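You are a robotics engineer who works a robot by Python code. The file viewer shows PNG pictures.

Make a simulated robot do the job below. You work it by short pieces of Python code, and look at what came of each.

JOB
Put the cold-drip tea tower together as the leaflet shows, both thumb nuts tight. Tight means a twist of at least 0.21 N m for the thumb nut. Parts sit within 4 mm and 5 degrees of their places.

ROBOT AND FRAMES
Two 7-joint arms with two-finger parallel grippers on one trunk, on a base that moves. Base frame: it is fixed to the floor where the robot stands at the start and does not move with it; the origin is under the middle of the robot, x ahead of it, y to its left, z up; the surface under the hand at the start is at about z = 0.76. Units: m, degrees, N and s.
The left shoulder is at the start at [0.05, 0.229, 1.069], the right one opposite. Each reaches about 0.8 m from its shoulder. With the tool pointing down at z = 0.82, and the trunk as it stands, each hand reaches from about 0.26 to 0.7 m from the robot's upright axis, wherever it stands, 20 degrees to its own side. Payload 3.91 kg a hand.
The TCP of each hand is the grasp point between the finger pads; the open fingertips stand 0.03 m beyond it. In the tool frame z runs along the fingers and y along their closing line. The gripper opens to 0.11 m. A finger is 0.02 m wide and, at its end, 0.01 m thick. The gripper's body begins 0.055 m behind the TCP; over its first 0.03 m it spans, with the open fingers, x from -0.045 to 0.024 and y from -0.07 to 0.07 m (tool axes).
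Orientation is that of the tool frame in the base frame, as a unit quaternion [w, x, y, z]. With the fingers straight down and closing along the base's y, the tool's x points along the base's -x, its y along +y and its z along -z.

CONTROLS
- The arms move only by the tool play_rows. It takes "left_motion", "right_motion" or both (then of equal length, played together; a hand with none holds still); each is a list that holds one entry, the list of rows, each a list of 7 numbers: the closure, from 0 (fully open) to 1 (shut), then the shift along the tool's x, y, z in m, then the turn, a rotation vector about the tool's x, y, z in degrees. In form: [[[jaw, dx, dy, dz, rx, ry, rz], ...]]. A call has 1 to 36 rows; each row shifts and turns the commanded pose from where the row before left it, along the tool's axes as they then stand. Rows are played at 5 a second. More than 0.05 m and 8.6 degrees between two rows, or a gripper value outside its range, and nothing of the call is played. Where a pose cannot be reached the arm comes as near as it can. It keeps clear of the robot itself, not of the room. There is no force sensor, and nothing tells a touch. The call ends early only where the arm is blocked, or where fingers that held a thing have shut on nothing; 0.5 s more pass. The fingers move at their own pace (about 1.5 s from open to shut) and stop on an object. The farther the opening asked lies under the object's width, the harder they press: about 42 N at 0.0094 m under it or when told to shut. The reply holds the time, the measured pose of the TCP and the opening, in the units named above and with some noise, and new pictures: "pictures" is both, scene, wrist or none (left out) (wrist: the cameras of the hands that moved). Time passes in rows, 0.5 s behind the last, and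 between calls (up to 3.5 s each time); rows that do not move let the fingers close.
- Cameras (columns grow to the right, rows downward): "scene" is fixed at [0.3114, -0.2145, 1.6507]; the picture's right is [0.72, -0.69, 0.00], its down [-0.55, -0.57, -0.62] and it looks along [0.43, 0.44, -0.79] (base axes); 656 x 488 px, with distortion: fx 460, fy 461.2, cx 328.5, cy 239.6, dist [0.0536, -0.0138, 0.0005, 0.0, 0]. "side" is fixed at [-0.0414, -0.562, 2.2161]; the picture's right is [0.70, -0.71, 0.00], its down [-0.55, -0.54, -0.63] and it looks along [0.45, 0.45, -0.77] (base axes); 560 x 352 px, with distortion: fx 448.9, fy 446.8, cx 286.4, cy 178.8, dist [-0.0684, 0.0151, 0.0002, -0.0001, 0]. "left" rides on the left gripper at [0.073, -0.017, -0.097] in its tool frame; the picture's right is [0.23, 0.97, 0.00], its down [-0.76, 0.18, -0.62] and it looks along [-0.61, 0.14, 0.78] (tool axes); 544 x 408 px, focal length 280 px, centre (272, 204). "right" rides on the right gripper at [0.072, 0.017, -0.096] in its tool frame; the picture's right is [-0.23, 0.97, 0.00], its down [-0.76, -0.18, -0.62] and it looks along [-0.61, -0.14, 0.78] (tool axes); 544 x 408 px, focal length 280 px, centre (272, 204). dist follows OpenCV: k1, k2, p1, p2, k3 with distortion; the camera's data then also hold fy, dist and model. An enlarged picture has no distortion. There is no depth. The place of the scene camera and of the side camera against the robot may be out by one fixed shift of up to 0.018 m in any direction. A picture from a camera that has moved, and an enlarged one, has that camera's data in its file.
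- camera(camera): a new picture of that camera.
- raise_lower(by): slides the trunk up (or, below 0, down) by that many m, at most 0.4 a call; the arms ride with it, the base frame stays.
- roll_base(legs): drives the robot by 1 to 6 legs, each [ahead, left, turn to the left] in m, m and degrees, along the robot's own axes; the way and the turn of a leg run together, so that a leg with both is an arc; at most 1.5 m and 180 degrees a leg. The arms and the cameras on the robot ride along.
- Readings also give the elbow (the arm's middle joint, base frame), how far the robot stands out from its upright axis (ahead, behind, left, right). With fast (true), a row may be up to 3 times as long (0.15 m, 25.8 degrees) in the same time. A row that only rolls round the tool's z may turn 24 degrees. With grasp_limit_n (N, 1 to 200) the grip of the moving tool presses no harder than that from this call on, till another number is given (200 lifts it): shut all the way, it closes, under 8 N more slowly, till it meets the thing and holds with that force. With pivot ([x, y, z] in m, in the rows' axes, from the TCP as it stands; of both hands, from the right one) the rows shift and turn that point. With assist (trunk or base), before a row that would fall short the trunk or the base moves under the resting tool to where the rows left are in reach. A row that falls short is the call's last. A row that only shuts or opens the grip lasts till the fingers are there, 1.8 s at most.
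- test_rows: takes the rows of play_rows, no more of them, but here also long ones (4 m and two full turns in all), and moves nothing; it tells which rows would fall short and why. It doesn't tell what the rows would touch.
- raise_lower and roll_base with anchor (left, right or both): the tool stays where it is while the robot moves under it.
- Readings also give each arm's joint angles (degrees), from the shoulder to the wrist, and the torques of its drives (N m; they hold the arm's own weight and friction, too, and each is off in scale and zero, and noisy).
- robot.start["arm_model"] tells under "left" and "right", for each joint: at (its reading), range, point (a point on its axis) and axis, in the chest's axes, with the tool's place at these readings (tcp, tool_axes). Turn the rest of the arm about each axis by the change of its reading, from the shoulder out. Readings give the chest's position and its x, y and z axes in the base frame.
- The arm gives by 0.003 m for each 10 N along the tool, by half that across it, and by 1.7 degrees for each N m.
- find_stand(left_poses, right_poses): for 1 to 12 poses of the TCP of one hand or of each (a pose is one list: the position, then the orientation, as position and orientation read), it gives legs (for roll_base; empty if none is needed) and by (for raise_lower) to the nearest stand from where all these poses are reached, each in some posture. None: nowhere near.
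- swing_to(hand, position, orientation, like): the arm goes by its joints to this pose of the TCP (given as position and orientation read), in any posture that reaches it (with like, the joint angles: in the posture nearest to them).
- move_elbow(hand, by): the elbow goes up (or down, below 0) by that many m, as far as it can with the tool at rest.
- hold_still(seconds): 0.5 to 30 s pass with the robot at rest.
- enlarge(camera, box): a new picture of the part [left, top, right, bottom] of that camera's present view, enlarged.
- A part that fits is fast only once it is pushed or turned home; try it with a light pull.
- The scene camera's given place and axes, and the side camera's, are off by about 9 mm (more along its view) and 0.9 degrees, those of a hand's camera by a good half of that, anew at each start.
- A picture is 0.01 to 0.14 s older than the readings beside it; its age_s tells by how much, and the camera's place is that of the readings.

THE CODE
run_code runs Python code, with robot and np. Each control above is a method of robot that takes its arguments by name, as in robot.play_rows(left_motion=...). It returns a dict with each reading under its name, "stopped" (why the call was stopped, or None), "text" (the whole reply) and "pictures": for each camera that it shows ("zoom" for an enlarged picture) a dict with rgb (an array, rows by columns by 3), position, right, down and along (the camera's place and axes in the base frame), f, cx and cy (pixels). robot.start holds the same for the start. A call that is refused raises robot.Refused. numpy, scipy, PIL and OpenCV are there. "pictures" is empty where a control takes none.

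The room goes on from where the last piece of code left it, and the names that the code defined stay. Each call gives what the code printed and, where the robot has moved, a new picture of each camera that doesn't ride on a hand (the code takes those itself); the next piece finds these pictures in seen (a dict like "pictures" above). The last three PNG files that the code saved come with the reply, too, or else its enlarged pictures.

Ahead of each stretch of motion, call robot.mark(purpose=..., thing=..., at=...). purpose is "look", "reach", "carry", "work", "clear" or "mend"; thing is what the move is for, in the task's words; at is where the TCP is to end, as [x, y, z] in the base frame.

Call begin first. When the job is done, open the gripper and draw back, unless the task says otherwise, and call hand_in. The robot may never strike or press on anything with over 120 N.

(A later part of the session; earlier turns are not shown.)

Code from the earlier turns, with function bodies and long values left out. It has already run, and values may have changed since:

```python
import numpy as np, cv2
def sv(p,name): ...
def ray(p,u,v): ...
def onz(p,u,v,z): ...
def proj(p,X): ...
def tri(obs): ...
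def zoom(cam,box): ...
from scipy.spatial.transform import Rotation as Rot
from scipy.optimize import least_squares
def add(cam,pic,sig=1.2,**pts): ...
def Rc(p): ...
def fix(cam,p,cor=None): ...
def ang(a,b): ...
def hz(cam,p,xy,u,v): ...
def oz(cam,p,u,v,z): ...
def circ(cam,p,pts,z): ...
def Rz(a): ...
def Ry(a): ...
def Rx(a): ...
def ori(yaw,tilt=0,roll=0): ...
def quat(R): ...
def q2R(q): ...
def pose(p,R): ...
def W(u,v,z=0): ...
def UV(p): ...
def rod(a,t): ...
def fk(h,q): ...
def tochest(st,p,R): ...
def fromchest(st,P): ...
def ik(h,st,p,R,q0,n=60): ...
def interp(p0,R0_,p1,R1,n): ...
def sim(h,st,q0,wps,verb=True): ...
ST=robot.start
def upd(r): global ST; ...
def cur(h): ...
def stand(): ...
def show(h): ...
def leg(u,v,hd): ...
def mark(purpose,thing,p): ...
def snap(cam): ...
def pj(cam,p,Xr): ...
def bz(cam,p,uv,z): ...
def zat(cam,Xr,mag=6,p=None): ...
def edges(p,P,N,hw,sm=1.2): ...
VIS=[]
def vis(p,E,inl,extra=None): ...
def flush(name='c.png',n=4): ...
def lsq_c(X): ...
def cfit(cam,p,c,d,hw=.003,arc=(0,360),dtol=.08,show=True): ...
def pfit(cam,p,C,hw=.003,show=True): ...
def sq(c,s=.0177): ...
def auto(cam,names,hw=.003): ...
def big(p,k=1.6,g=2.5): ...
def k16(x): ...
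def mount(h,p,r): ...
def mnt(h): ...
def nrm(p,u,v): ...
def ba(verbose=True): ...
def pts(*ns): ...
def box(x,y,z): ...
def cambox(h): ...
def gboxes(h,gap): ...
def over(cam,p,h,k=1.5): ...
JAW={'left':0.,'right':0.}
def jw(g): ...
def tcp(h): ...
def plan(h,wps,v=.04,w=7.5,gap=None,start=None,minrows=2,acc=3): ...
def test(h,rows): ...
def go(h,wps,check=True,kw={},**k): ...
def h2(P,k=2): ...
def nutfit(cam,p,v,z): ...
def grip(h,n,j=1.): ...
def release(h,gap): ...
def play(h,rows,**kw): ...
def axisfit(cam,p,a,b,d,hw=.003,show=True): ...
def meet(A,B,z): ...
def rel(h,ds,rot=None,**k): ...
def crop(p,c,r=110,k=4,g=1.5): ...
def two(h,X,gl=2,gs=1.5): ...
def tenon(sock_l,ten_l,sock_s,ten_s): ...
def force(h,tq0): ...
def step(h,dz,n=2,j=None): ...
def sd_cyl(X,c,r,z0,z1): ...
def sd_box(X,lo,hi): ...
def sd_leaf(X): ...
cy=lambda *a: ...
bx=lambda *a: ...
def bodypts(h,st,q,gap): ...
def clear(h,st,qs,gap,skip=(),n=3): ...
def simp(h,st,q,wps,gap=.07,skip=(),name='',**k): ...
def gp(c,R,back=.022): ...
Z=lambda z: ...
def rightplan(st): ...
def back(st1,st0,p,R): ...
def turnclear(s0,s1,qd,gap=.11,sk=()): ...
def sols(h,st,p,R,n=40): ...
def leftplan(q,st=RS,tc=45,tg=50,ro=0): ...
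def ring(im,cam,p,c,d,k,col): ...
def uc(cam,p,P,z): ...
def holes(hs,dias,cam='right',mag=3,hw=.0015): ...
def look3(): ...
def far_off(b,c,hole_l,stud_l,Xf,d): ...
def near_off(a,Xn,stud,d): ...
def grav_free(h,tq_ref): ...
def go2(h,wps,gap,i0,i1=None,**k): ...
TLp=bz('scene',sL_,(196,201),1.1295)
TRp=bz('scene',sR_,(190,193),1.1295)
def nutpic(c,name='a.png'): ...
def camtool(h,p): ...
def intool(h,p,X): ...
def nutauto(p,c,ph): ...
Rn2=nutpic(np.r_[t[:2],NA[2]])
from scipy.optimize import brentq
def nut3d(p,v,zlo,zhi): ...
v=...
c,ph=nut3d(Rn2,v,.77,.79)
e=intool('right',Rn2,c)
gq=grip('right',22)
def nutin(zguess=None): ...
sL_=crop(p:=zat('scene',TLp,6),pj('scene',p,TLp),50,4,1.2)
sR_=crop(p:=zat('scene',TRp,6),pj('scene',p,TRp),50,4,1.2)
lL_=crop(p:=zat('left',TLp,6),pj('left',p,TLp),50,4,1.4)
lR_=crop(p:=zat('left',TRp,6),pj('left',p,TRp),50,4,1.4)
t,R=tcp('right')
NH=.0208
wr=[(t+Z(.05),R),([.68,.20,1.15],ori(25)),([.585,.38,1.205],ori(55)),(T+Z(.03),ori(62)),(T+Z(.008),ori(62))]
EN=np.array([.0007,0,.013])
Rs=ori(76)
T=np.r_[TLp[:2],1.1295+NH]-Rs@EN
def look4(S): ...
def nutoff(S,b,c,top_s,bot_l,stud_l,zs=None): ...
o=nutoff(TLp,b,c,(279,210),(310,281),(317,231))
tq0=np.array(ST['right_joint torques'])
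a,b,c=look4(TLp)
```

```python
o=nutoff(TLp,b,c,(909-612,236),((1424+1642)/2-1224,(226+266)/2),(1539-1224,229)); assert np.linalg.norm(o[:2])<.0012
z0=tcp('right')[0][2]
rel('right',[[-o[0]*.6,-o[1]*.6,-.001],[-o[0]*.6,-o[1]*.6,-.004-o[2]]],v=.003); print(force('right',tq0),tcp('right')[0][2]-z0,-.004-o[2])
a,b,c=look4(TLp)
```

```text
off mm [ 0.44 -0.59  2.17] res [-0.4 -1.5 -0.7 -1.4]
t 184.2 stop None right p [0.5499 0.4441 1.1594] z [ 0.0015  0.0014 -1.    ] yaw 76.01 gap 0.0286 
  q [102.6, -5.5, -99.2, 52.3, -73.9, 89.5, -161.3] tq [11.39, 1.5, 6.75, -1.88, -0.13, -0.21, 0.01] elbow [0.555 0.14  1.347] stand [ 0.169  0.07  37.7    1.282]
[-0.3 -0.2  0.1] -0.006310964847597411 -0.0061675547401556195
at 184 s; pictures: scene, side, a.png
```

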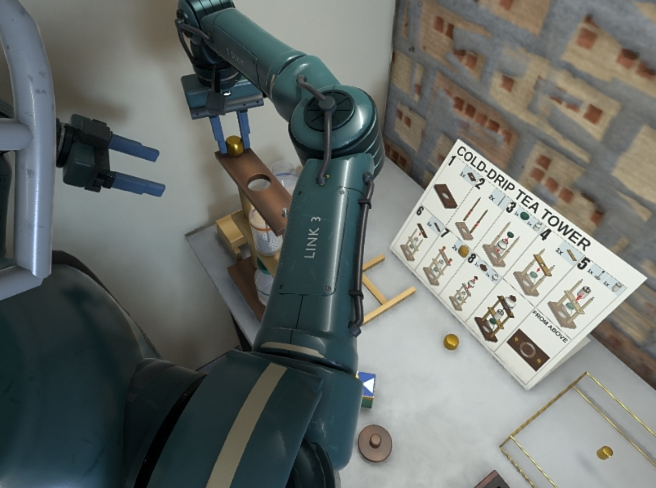

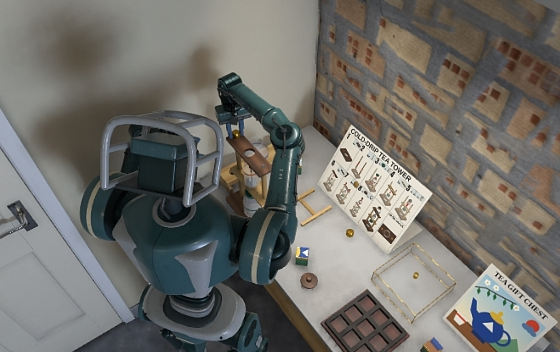

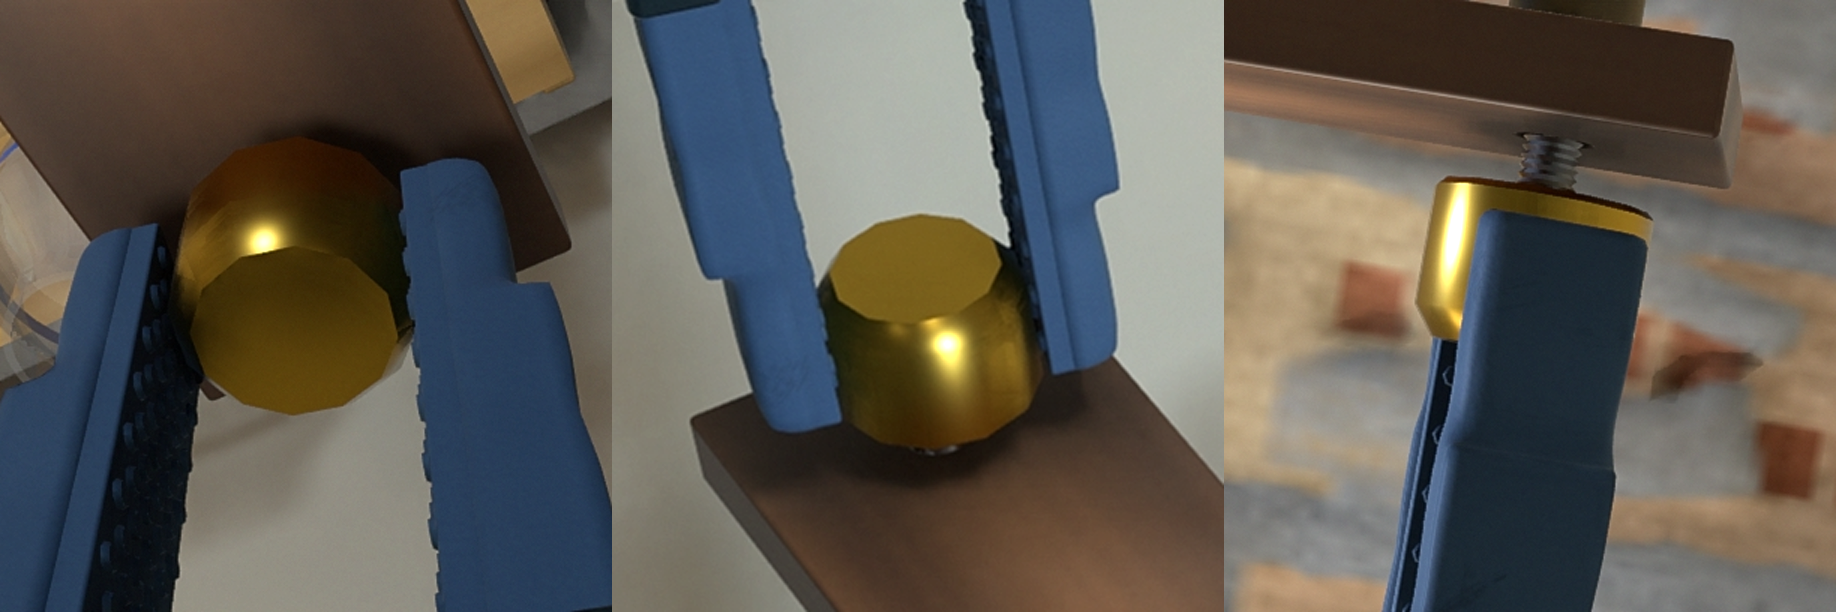

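```python
tq0=(tq0+np.array(ST['right_joint torques']))/2
for i in range(3):
    step('right',-.0025)
    if force('right',tq0)[2]<-2.0: break
a,b,c=look4(TLp)
```

```text
dz -0.0025 z 1.1573 F [-0.3 -0.6  0.8]
dz -0.0025 z 1.1573 F [ 0.2 -0.4 -4.5]
at 186 s; pictures: scene, side, a.png
```

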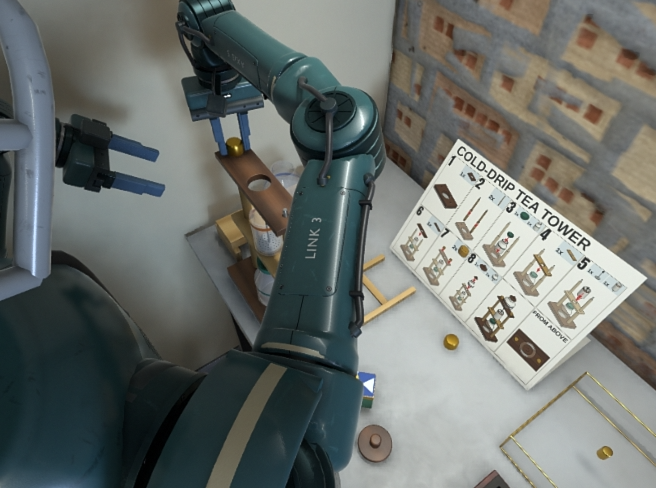

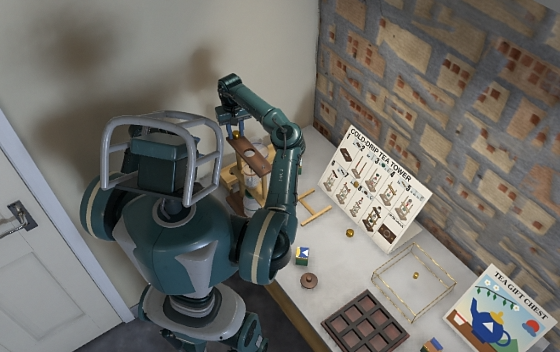

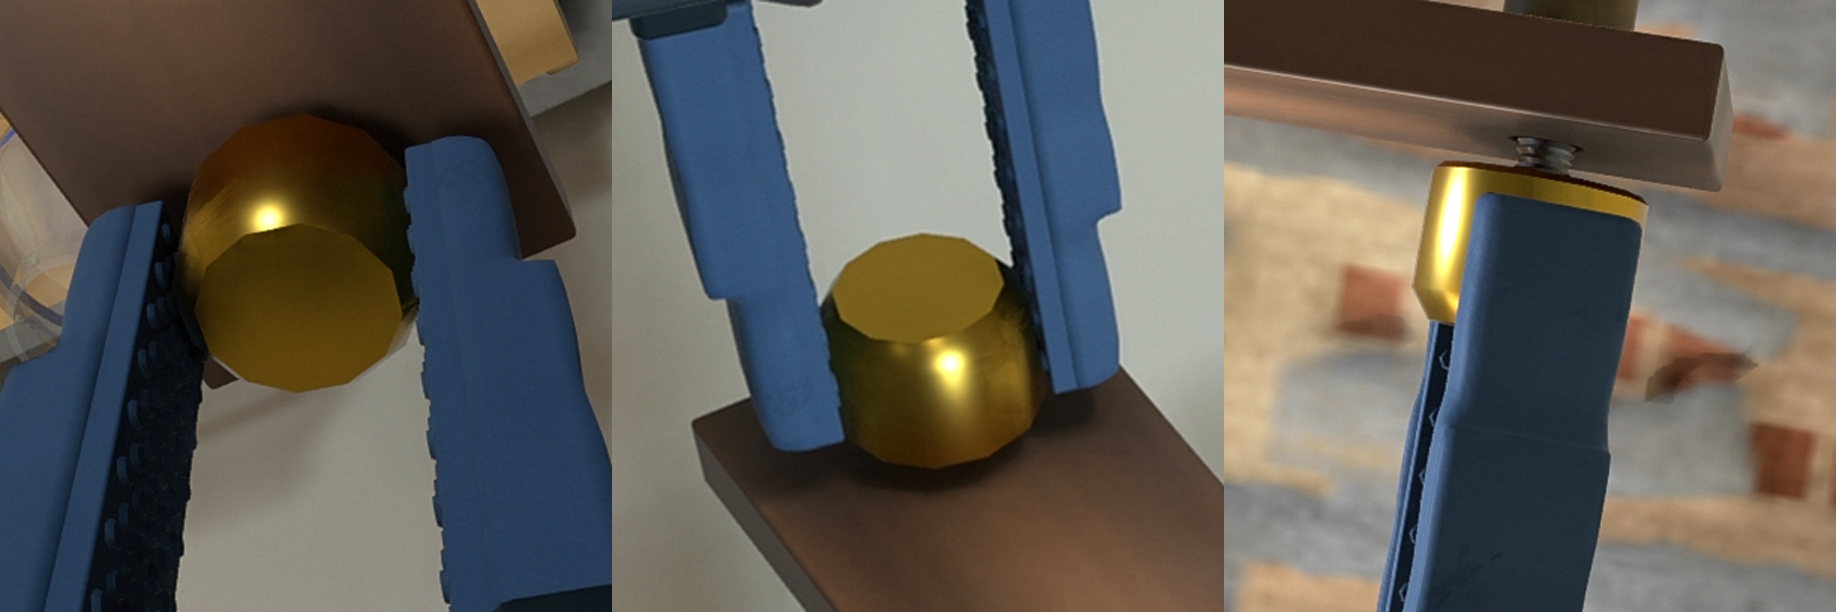

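```python
def spinrows(deg,j,dz=0):
    n=int(np.ceil(abs(deg)/23.8)); return [[j,0,0,dz/n,0,0,deg/n] for _ in range(n)]
def simrows(h,rows,gap,skip):
    st=stand(); q=np.array(ST[h+'_joint angles']); t,R,_,_=fk(h,q); p=fromchest(st,t); R=Rz(st[2])@R; qs=[]
    for r in rows:
        p=p+R@r[1:4]; R=R@Rot.from_rotvec(r[4:],degrees=True).as_matrix(); q,e=ik(h,st,p,R,q); qs.append(q)
    print(np.round(q),e,fromchest(st,fk(h,q)[2][3]).round(2),clear(h,st,qs,gap,skip))
SKN=['globe1','car0','cup0','filt0','plates','nutA','top','postL']
rows=spinrows(330,1.); simrows('right',rows,.03,SKN); print(test('right',rows))
mark('work','thumb nut',[TLp[0],TLp[1],1.152])
c0=c
try: play('right',rows,pivot=[.0007,0,0])
except robot.Refused as e: print('refused',e); play('right',rows)
show('right'); print(force('right',tq0)); a,b,c=look4(TLp); print(nutin()[:2]); VIS.clear()
```

```text
[ 117.  -12. -130.   53.  -40.   75.  160.] 1.926809749902273e-08 [0.52 0.15 1.41] [(0.091, 'cup1', 'finger'), (0.094, 'wall', 'cam'), (0.128, 'postR', 'body')]
every row is in reach
t 188.9 stop None right p [0.5497 0.4431 1.1552] z [ 0.0038  0.0023 -1.    ] yaw 105.75 gap 0.0286 
  q [115.5, -10.9, -127.1, 53.0, -43.7, 76.4, 161.5] tq [10.16, 1.87, 3.74, -5.13, -0.07, -0.03, 0.04] elbow [0.518 0.152 1.403] stand [ 0.169  0.07  37.7    1.283]
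[ 2.9 -0.7 -0.7]
(array([ 0.0008, -0.0001,  0.0132]), np.float64(-0.0))
at 189 s; pictures: scene, side, a.png
```

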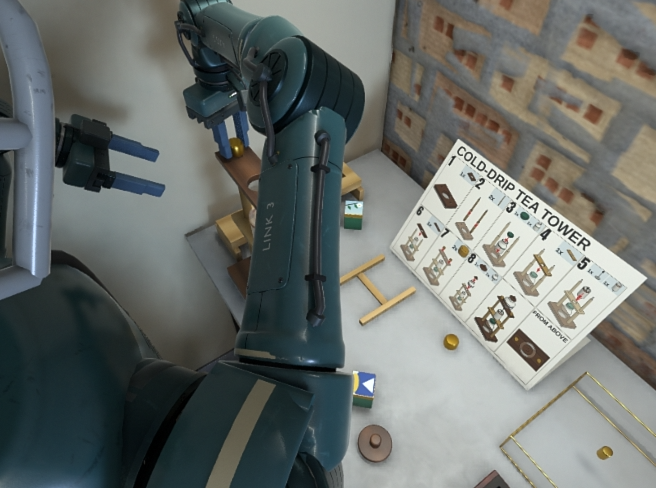

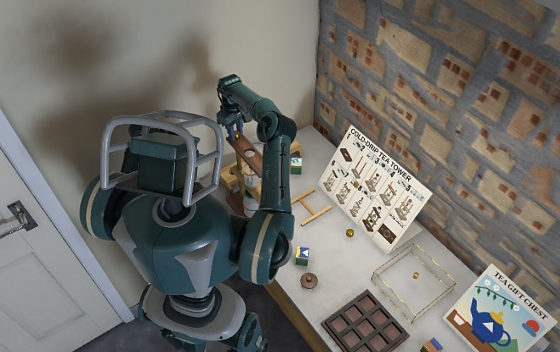

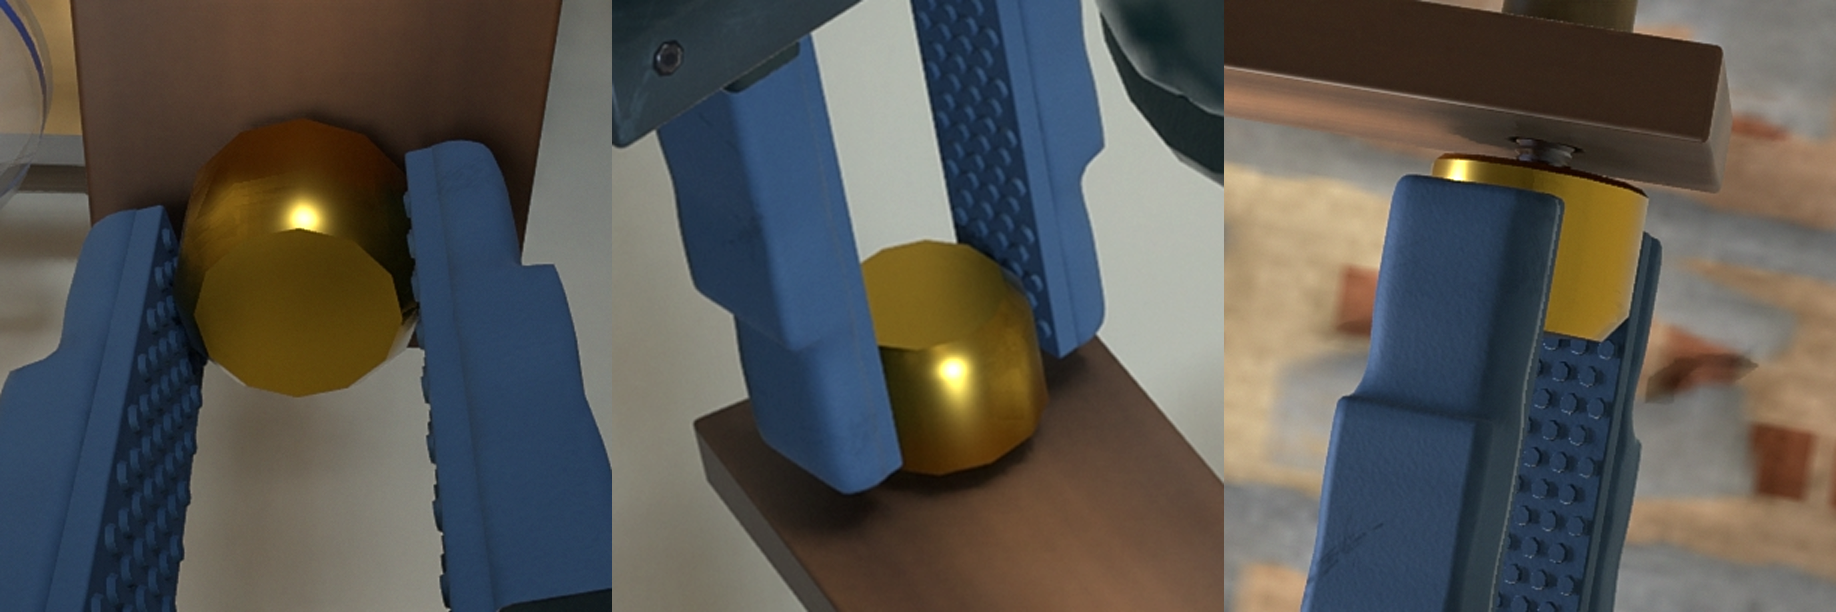

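```python
def stroke(deg=330,back=330,up=.0002,n=15,piv=[.0007,0,0]):
    jo=jw(.04)
    rows=[[jo,0,0,0,0,0,0]]+spinrows(-back,jo,-up)+[[jo,0,0,0,0,0,0],[1.,0,0,0,0,0,0]]+spinrows(deg,1.,.00125*deg/360)
    try: play('right',rows,pivot=piv,grasp_limit_n=n)
    except robot.Refused as e: print('refused',str(e)[:150]); play('right',rows,pivot=piv,grasp_limit_n=n,fast=True)
    show('right')
cs=[c]
stroke(up=.001); a,b,c=look4(TLp); cs.append(c); print(nutin()[:2])
assert abs(ST['right_joint torques'][6])<.15
stroke(); a,b,c=look4(TLp); cs.append(c); print(nutin()[:2]); VIS.clear()
sv(np.hstack([x['rgb'][50:350,150:550] for x in cs]),'b.png')
```

```text
t 197.1 stop None right p [0.5495 0.4438 1.1549] z [ 0.0017 -0.0011 -1.    ] yaw 106.16 gap 0.0288 
  q [114.4, -10.6, -125.2, 52.5, -45.9, 77.5, 161.8] tq [11.07, 2.78, 5.13, -5.27, -0.1, -0.19, 0.05] elbow [0.522 0.15  1.398] stand [ 0.169  0.07  37.7    1.282]
(array([-0.0001, -0.0001,  0.013 ]), np.float64(-0.4))
t 205.2 stop None right p [0.5499 0.444  1.1548] z [ 0.0004  0.0045 -1.    ] yaw 105.84 gap 0.0288 
  q [114.8, -10.7, -126.1, 52.8, -44.9, 76.7, 161.8] tq [11.18, 2.11, 4.85, -5.43, -0.15, -0.2, 0.01] elbow [0.523 0.147 1.399] stand [ 0.169  0.07  37.7    1.282]
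(array([ 0.0006, -0.0001,  0.013 ]), np.float64(-0.3))
at 205 s; pictures: scene, side, a.png, b.png
```

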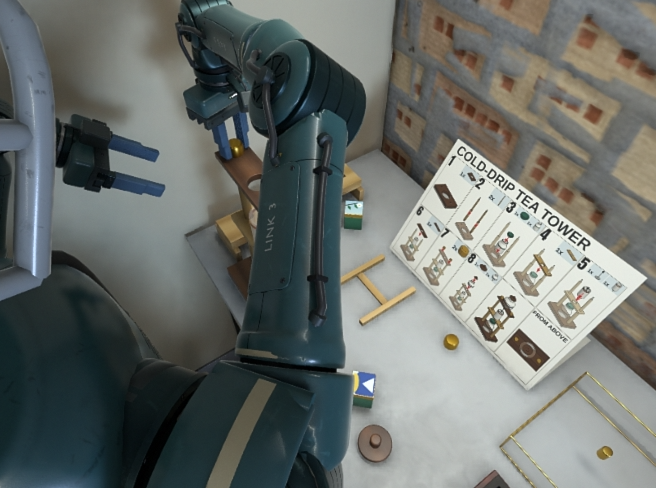

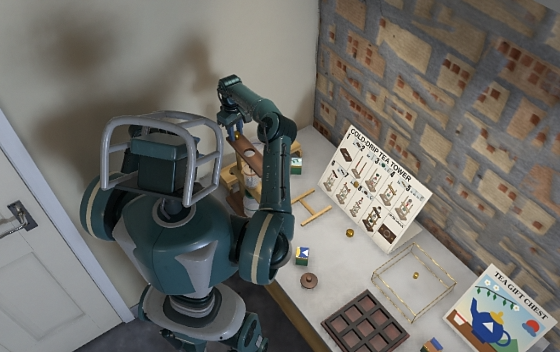

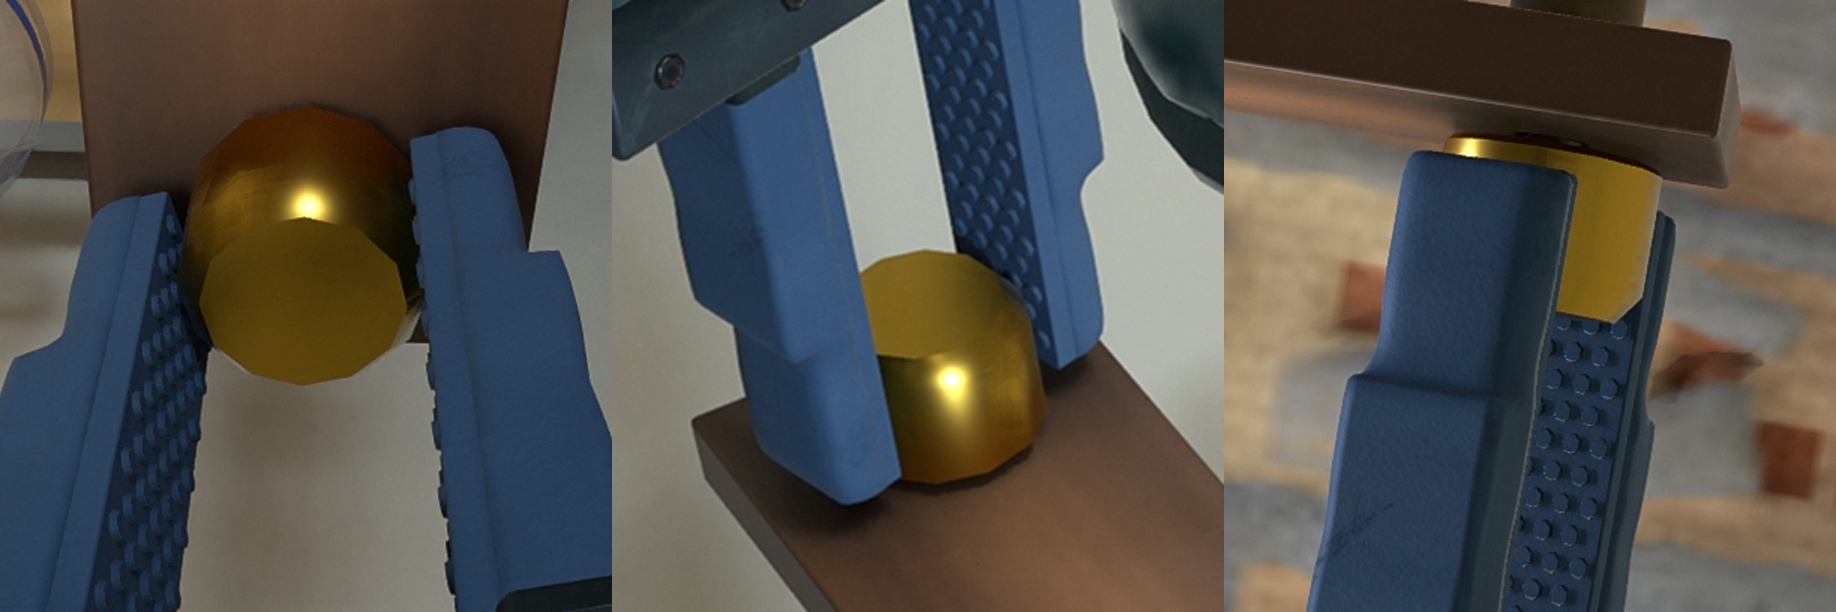

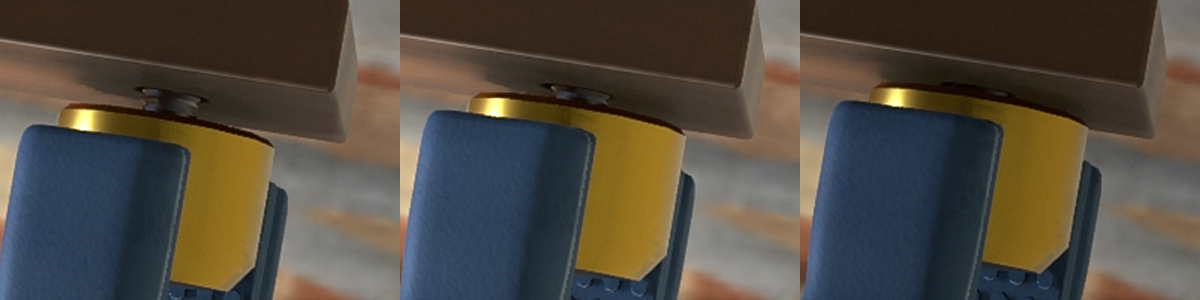

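```python
stroke(); a,b,c=look4(TLp); cs.append(c); print(nutin()[:2]); VIS.clear()
def gapview(S): 
    p=zat('left',S-Z(.008),6); q=crop(p,pj('left',p,S-Z(.008)),120,4,2.2); sv(q['rgb'][200:700],'b.png'); return q
gv=gapview(TLp)
```

```text
t 213.1 stop None right p [0.5492 0.4437 1.1521] z [ 0.0004  0.0045 -1.    ] yaw 106.0 gap 0.0288 
  q [113.9, -10.0, -124.2, 53.1, -47.2, 77.2, 162.4] tq [10.78, 2.23, 5.05, -6.16, -0.09, -0.06, 0.01] elbow [0.526 0.149 1.393] stand [ 0.169  0.07  37.7    1.282]
(array([ 0.0004, -0.0001,  0.0127]), np.float64(-0.0))
at 213 s; pictures: scene, side, a.png, b.png
```

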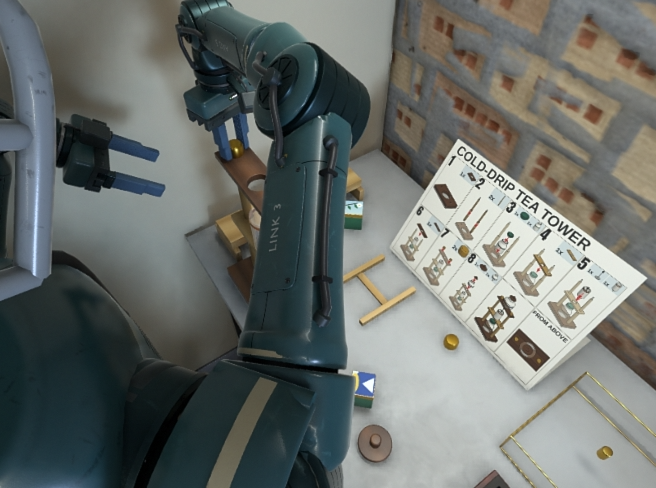

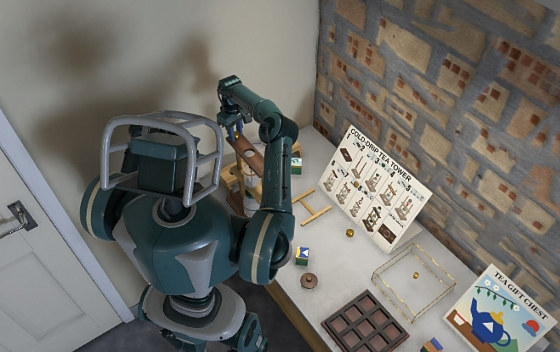

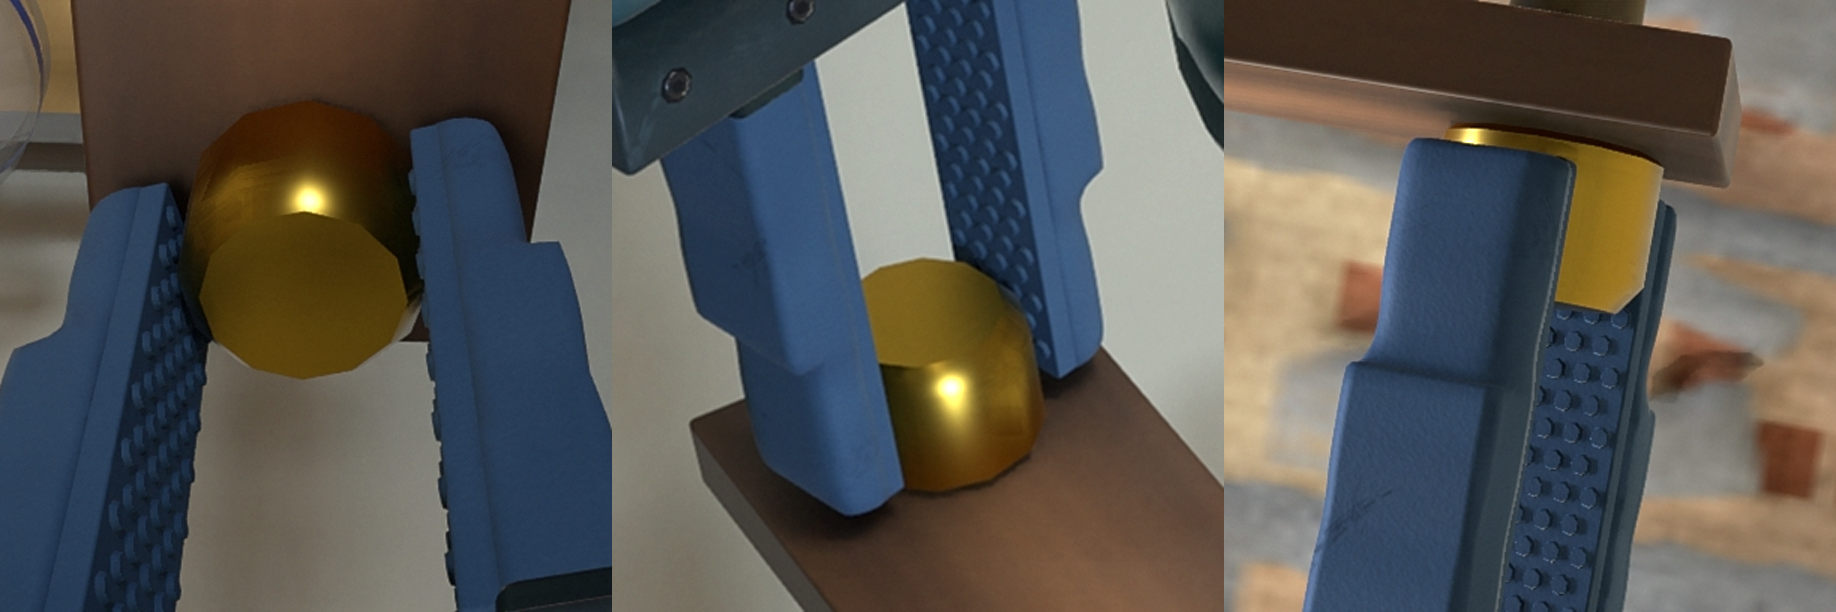

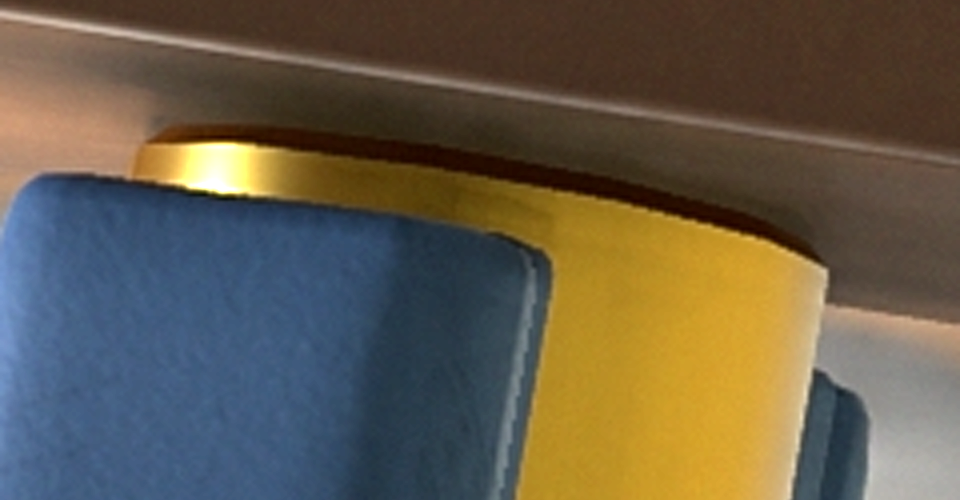

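```python
def t7(): return ST['right_joint torques'][6]
def turn(deg,piv=[.0007,0,0],**kw):
    play('right',spinrows(deg,1.,.00125*deg/360),pivot=piv,**kw)
    try: s=nutin()[1]
    except Exception: s=None
    VIS.clear(); print('turned',deg,'j7',ST['right_joint angles'][6],'torque',t7(),'gap',ST['right_finger_gap'],'nut vs pads',s)
stroke(deg=70,up=.0008)
while t7()<.12 and ST['right_joint angles'][6]<120: turn(40)
a,b,c=look4(TLp); gv=gapview(TLp)
```

```text
t 218.9 stop None right p [0.5521 0.4442 1.1525] z [ 0.002   0.0003 -1.    ] yaw 6.1 gap 0.0288 
  q [102.5, -5.4, -100.3, 52.8, -73.3, 88.6, -91.4] tq [12.21, 1.24, 7.38, -2.15, -0.12, -0.11, 0.01] elbow [0.555 0.144 1.344] stand [ 0.169  0.071 37.7    1.282]
turned 40 j7 -51.5 torque -0.05 gap 0.0288 nut vs pads -0.6
turned 40 j7 -12.5 torque 0.14 gap 0.0299 nut vs pads 14.9
at 221 s; pictures: scene, side, a.png, b.png
```

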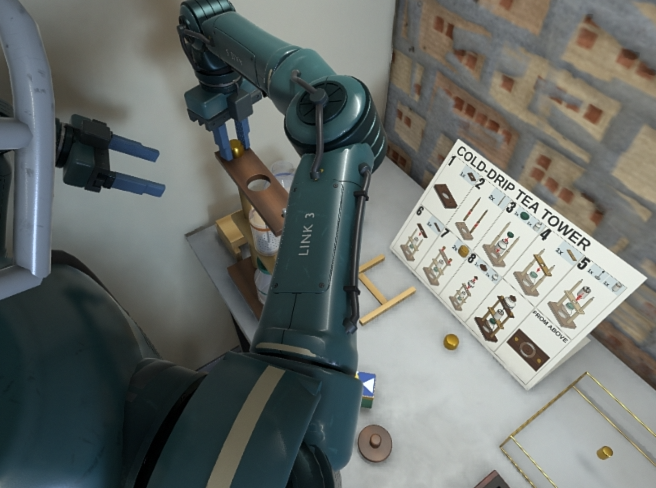

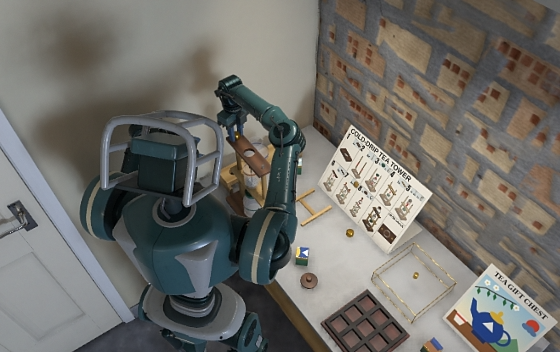

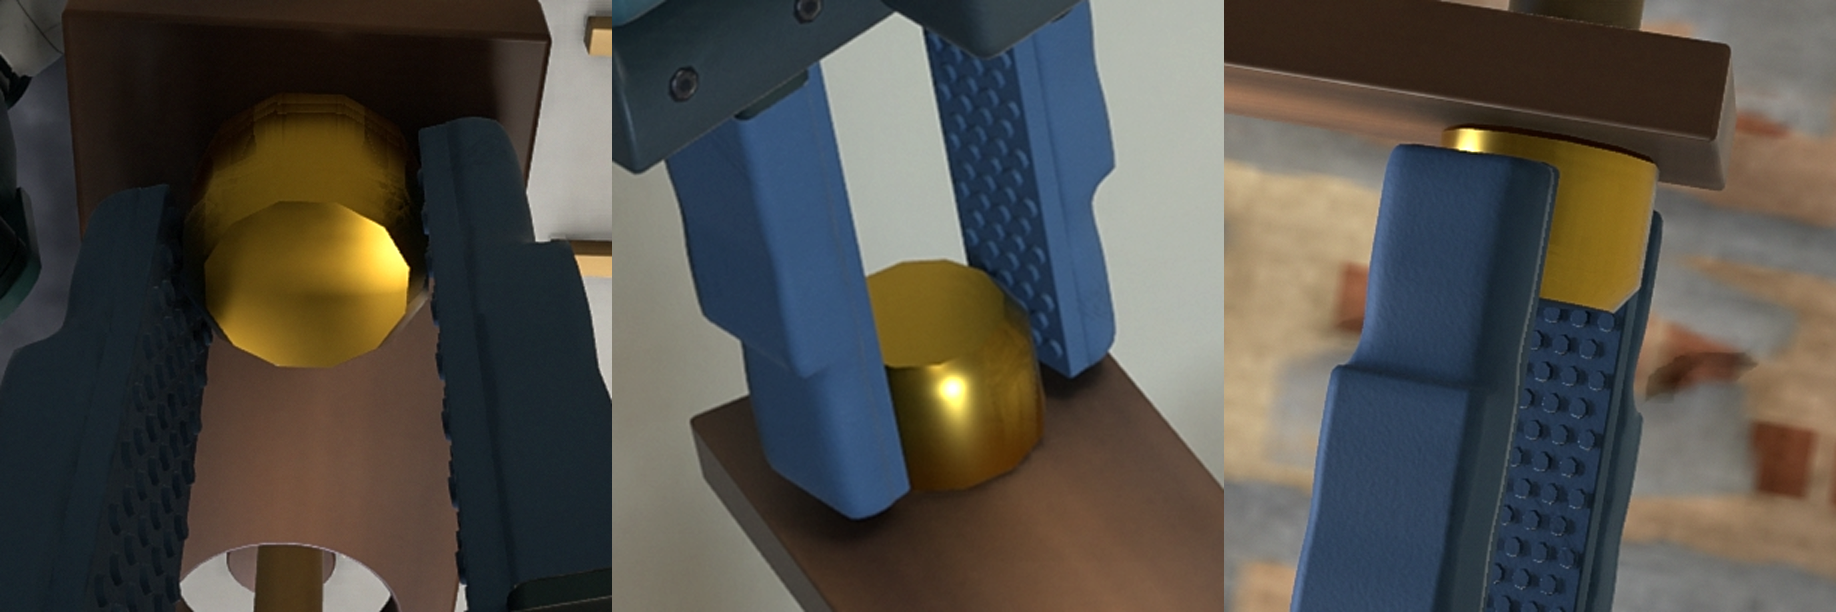

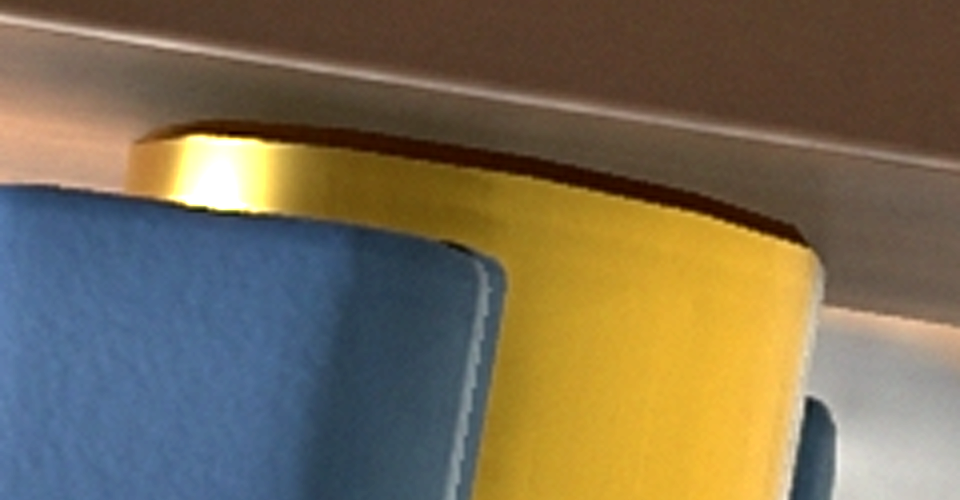

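```python
def nutang(S):
    p0=snap('right'); t,R=camtool('right',p0); c=t+R@np.array([.0004,0,.0133]); p=zat('right',c,4.5); r=.0117
    a=np.radians(np.arange(0,360,1.5)); D=np.c_[np.cos(a),np.sin(a),0*a]
    for hw in(10,5,4.5):
        P=pj('right',p,c+r*D); N=pj('right',p,c+1.01*r*D)-P; N/=np.linalg.norm(N,axis=1)[:,None]; E,ok=edges(p,P,N,hw); X=bz('right',p,E[ok],c[2])[:,:2]
        def f(x):
            d=X-x[:2]; an=(np.degrees(np.arctan2(d[:,1],d[:,0]))-x[3]+15)%30-15; return (np.linalg.norm(d,axis=1)*np.cos(np.radians(an))-x[2])/.00006
        s=min([least_squares(f,[*c[:2],.0116,ph],loss='cauchy',x_scale=[1e-4,1e-4,1e-4,1]) for ph in(0,8,15,23)],key=lambda s:s.cost); c=np.r_[s.x[:2],c[2]]; r=s.x[2]*1.015
    yaw=np.degrees(np.arctan2(R[1,1],R[0,1])); return round(s.x[3]%30,1),round((s.x[3]-yaw+15)%30-15,1),int((abs(s.fun)<2).sum())
def turn(deg,piv=[.0007,0,0],**kw):
    rows=[[1.,0,0,0,0,0,0]] if kw else []
    n=max(2,int(np.ceil(deg/8))) if deg<35 else int(np.ceil(deg/23.8))
    play('right',rows+[[1.,0,0,0,0,0,deg/n]]*n,pivot=piv,**kw)
    print('turned',deg,'j7',ST['right_joint angles'][6],'torque',t7(),'gap',ST['right_finger_gap'],'nut angle, vs pads',nutang(TLp))
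print(nutang(TLp))
turn(18,grasp_limit_n=28)
a,b,c=look4(TLp)
```

```text
(np.float64(1.1), np.float64(14.8), 238)
turned 18 j7 5.0 torque 0.29 gap 0.0287 nut angle, vs pads (np.float64(29.5), np.float64(0.9), 234)
at 222 s; pictures: scene, side, a.png
```

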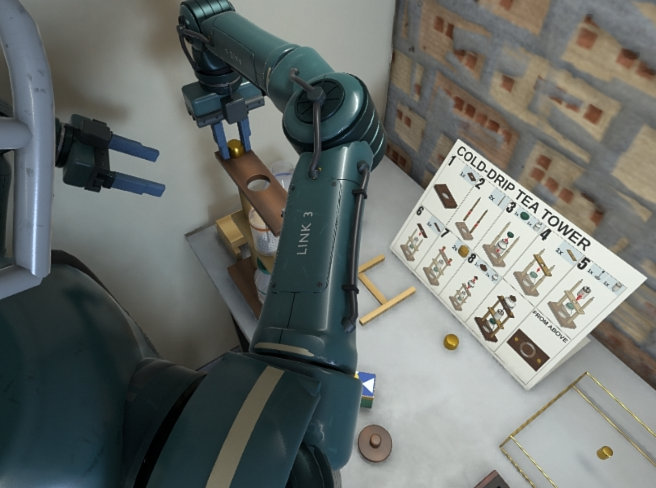

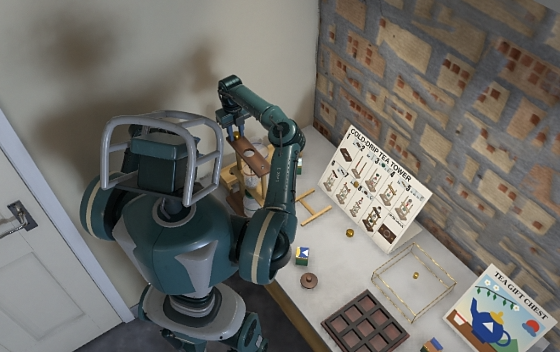

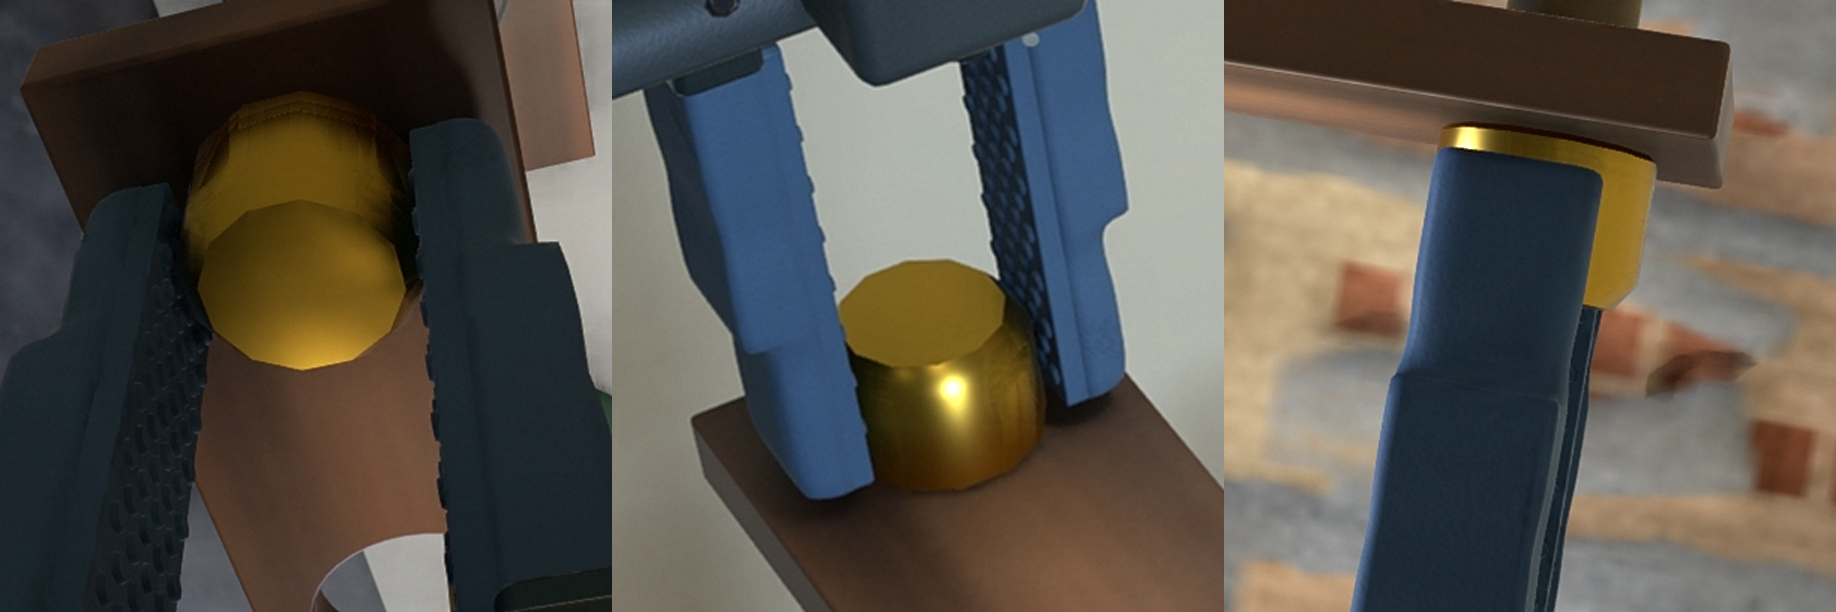

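```python
turn(6)
a,b,c=look4(TLp)
```

```text
turned 6 j7 10.6 torque 0.33 gap 0.029 nut angle, vs pads (np.float64(26.4), np.float64(3.4), 235)
at 223 s; pictures: scene, side, a.png
```

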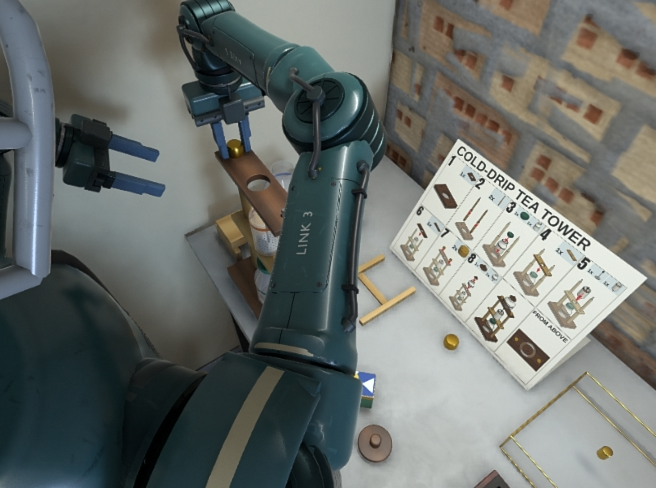

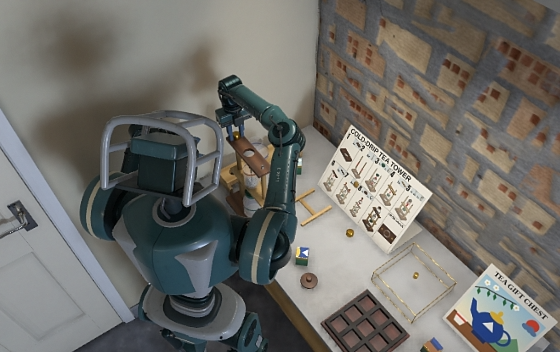

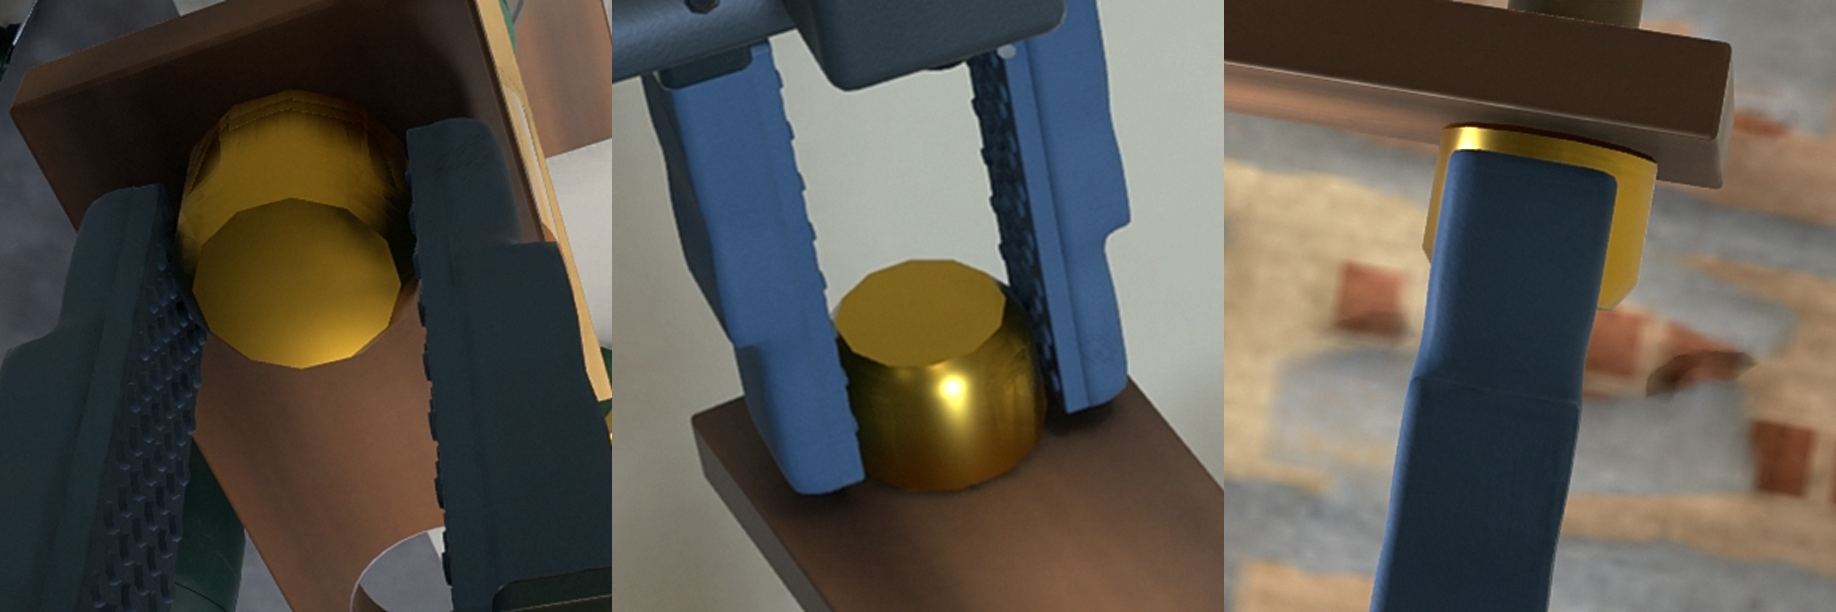

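```python
show('right'); show('left'); print(stand(), JAW)
S={c:snap(c) for c in ['scene','right','left']}
sv(big(S['scene'],2,1.0),'a.png'); sv(big(S['left'],2,1.0),'b.png'); sv(big(S['right'],2,1.0),'c.png')
```

```text
t 222.9 stop None right p [0.5501 0.4421 1.1523] z [ 0.  0. -1.] yaw -96.99 gap 0.029 
  q [106.0, -6.0, -107.5, 53.5, -65.7, 84.7, 10.6] tq [11.56, 1.37, 5.93, -3.77, -0.01, -0.26, 0.33] elbow [0.552 0.144 1.363] stand [ 0.169  0.07  37.7    1.282]
t 222.9 stop None left p [0.3996 0.4605 1.1471] z [ 0.7648 -0.1976 -0.6132] yaw -14.69 gap 0.0746 
  q [19.6, 22.7, 2.0, 131.7, 61.4, -97.5, -14.9] tq [8.13, 2.75, 1.13, 3.31, 0.12, 0.72, 0.09] elbow [0.083 0.447 1.02 ] stand [ 0.169  0.07  37.7    1.282]
(np.float64(0.16863363856893174), np.float64(0.06984401150422921), 37.7, np.float64(1.2825)) {'left': 0.32727272727272727, 'right': 1.0}
at 223 s; pictures: a.png, b.png, c.png
```

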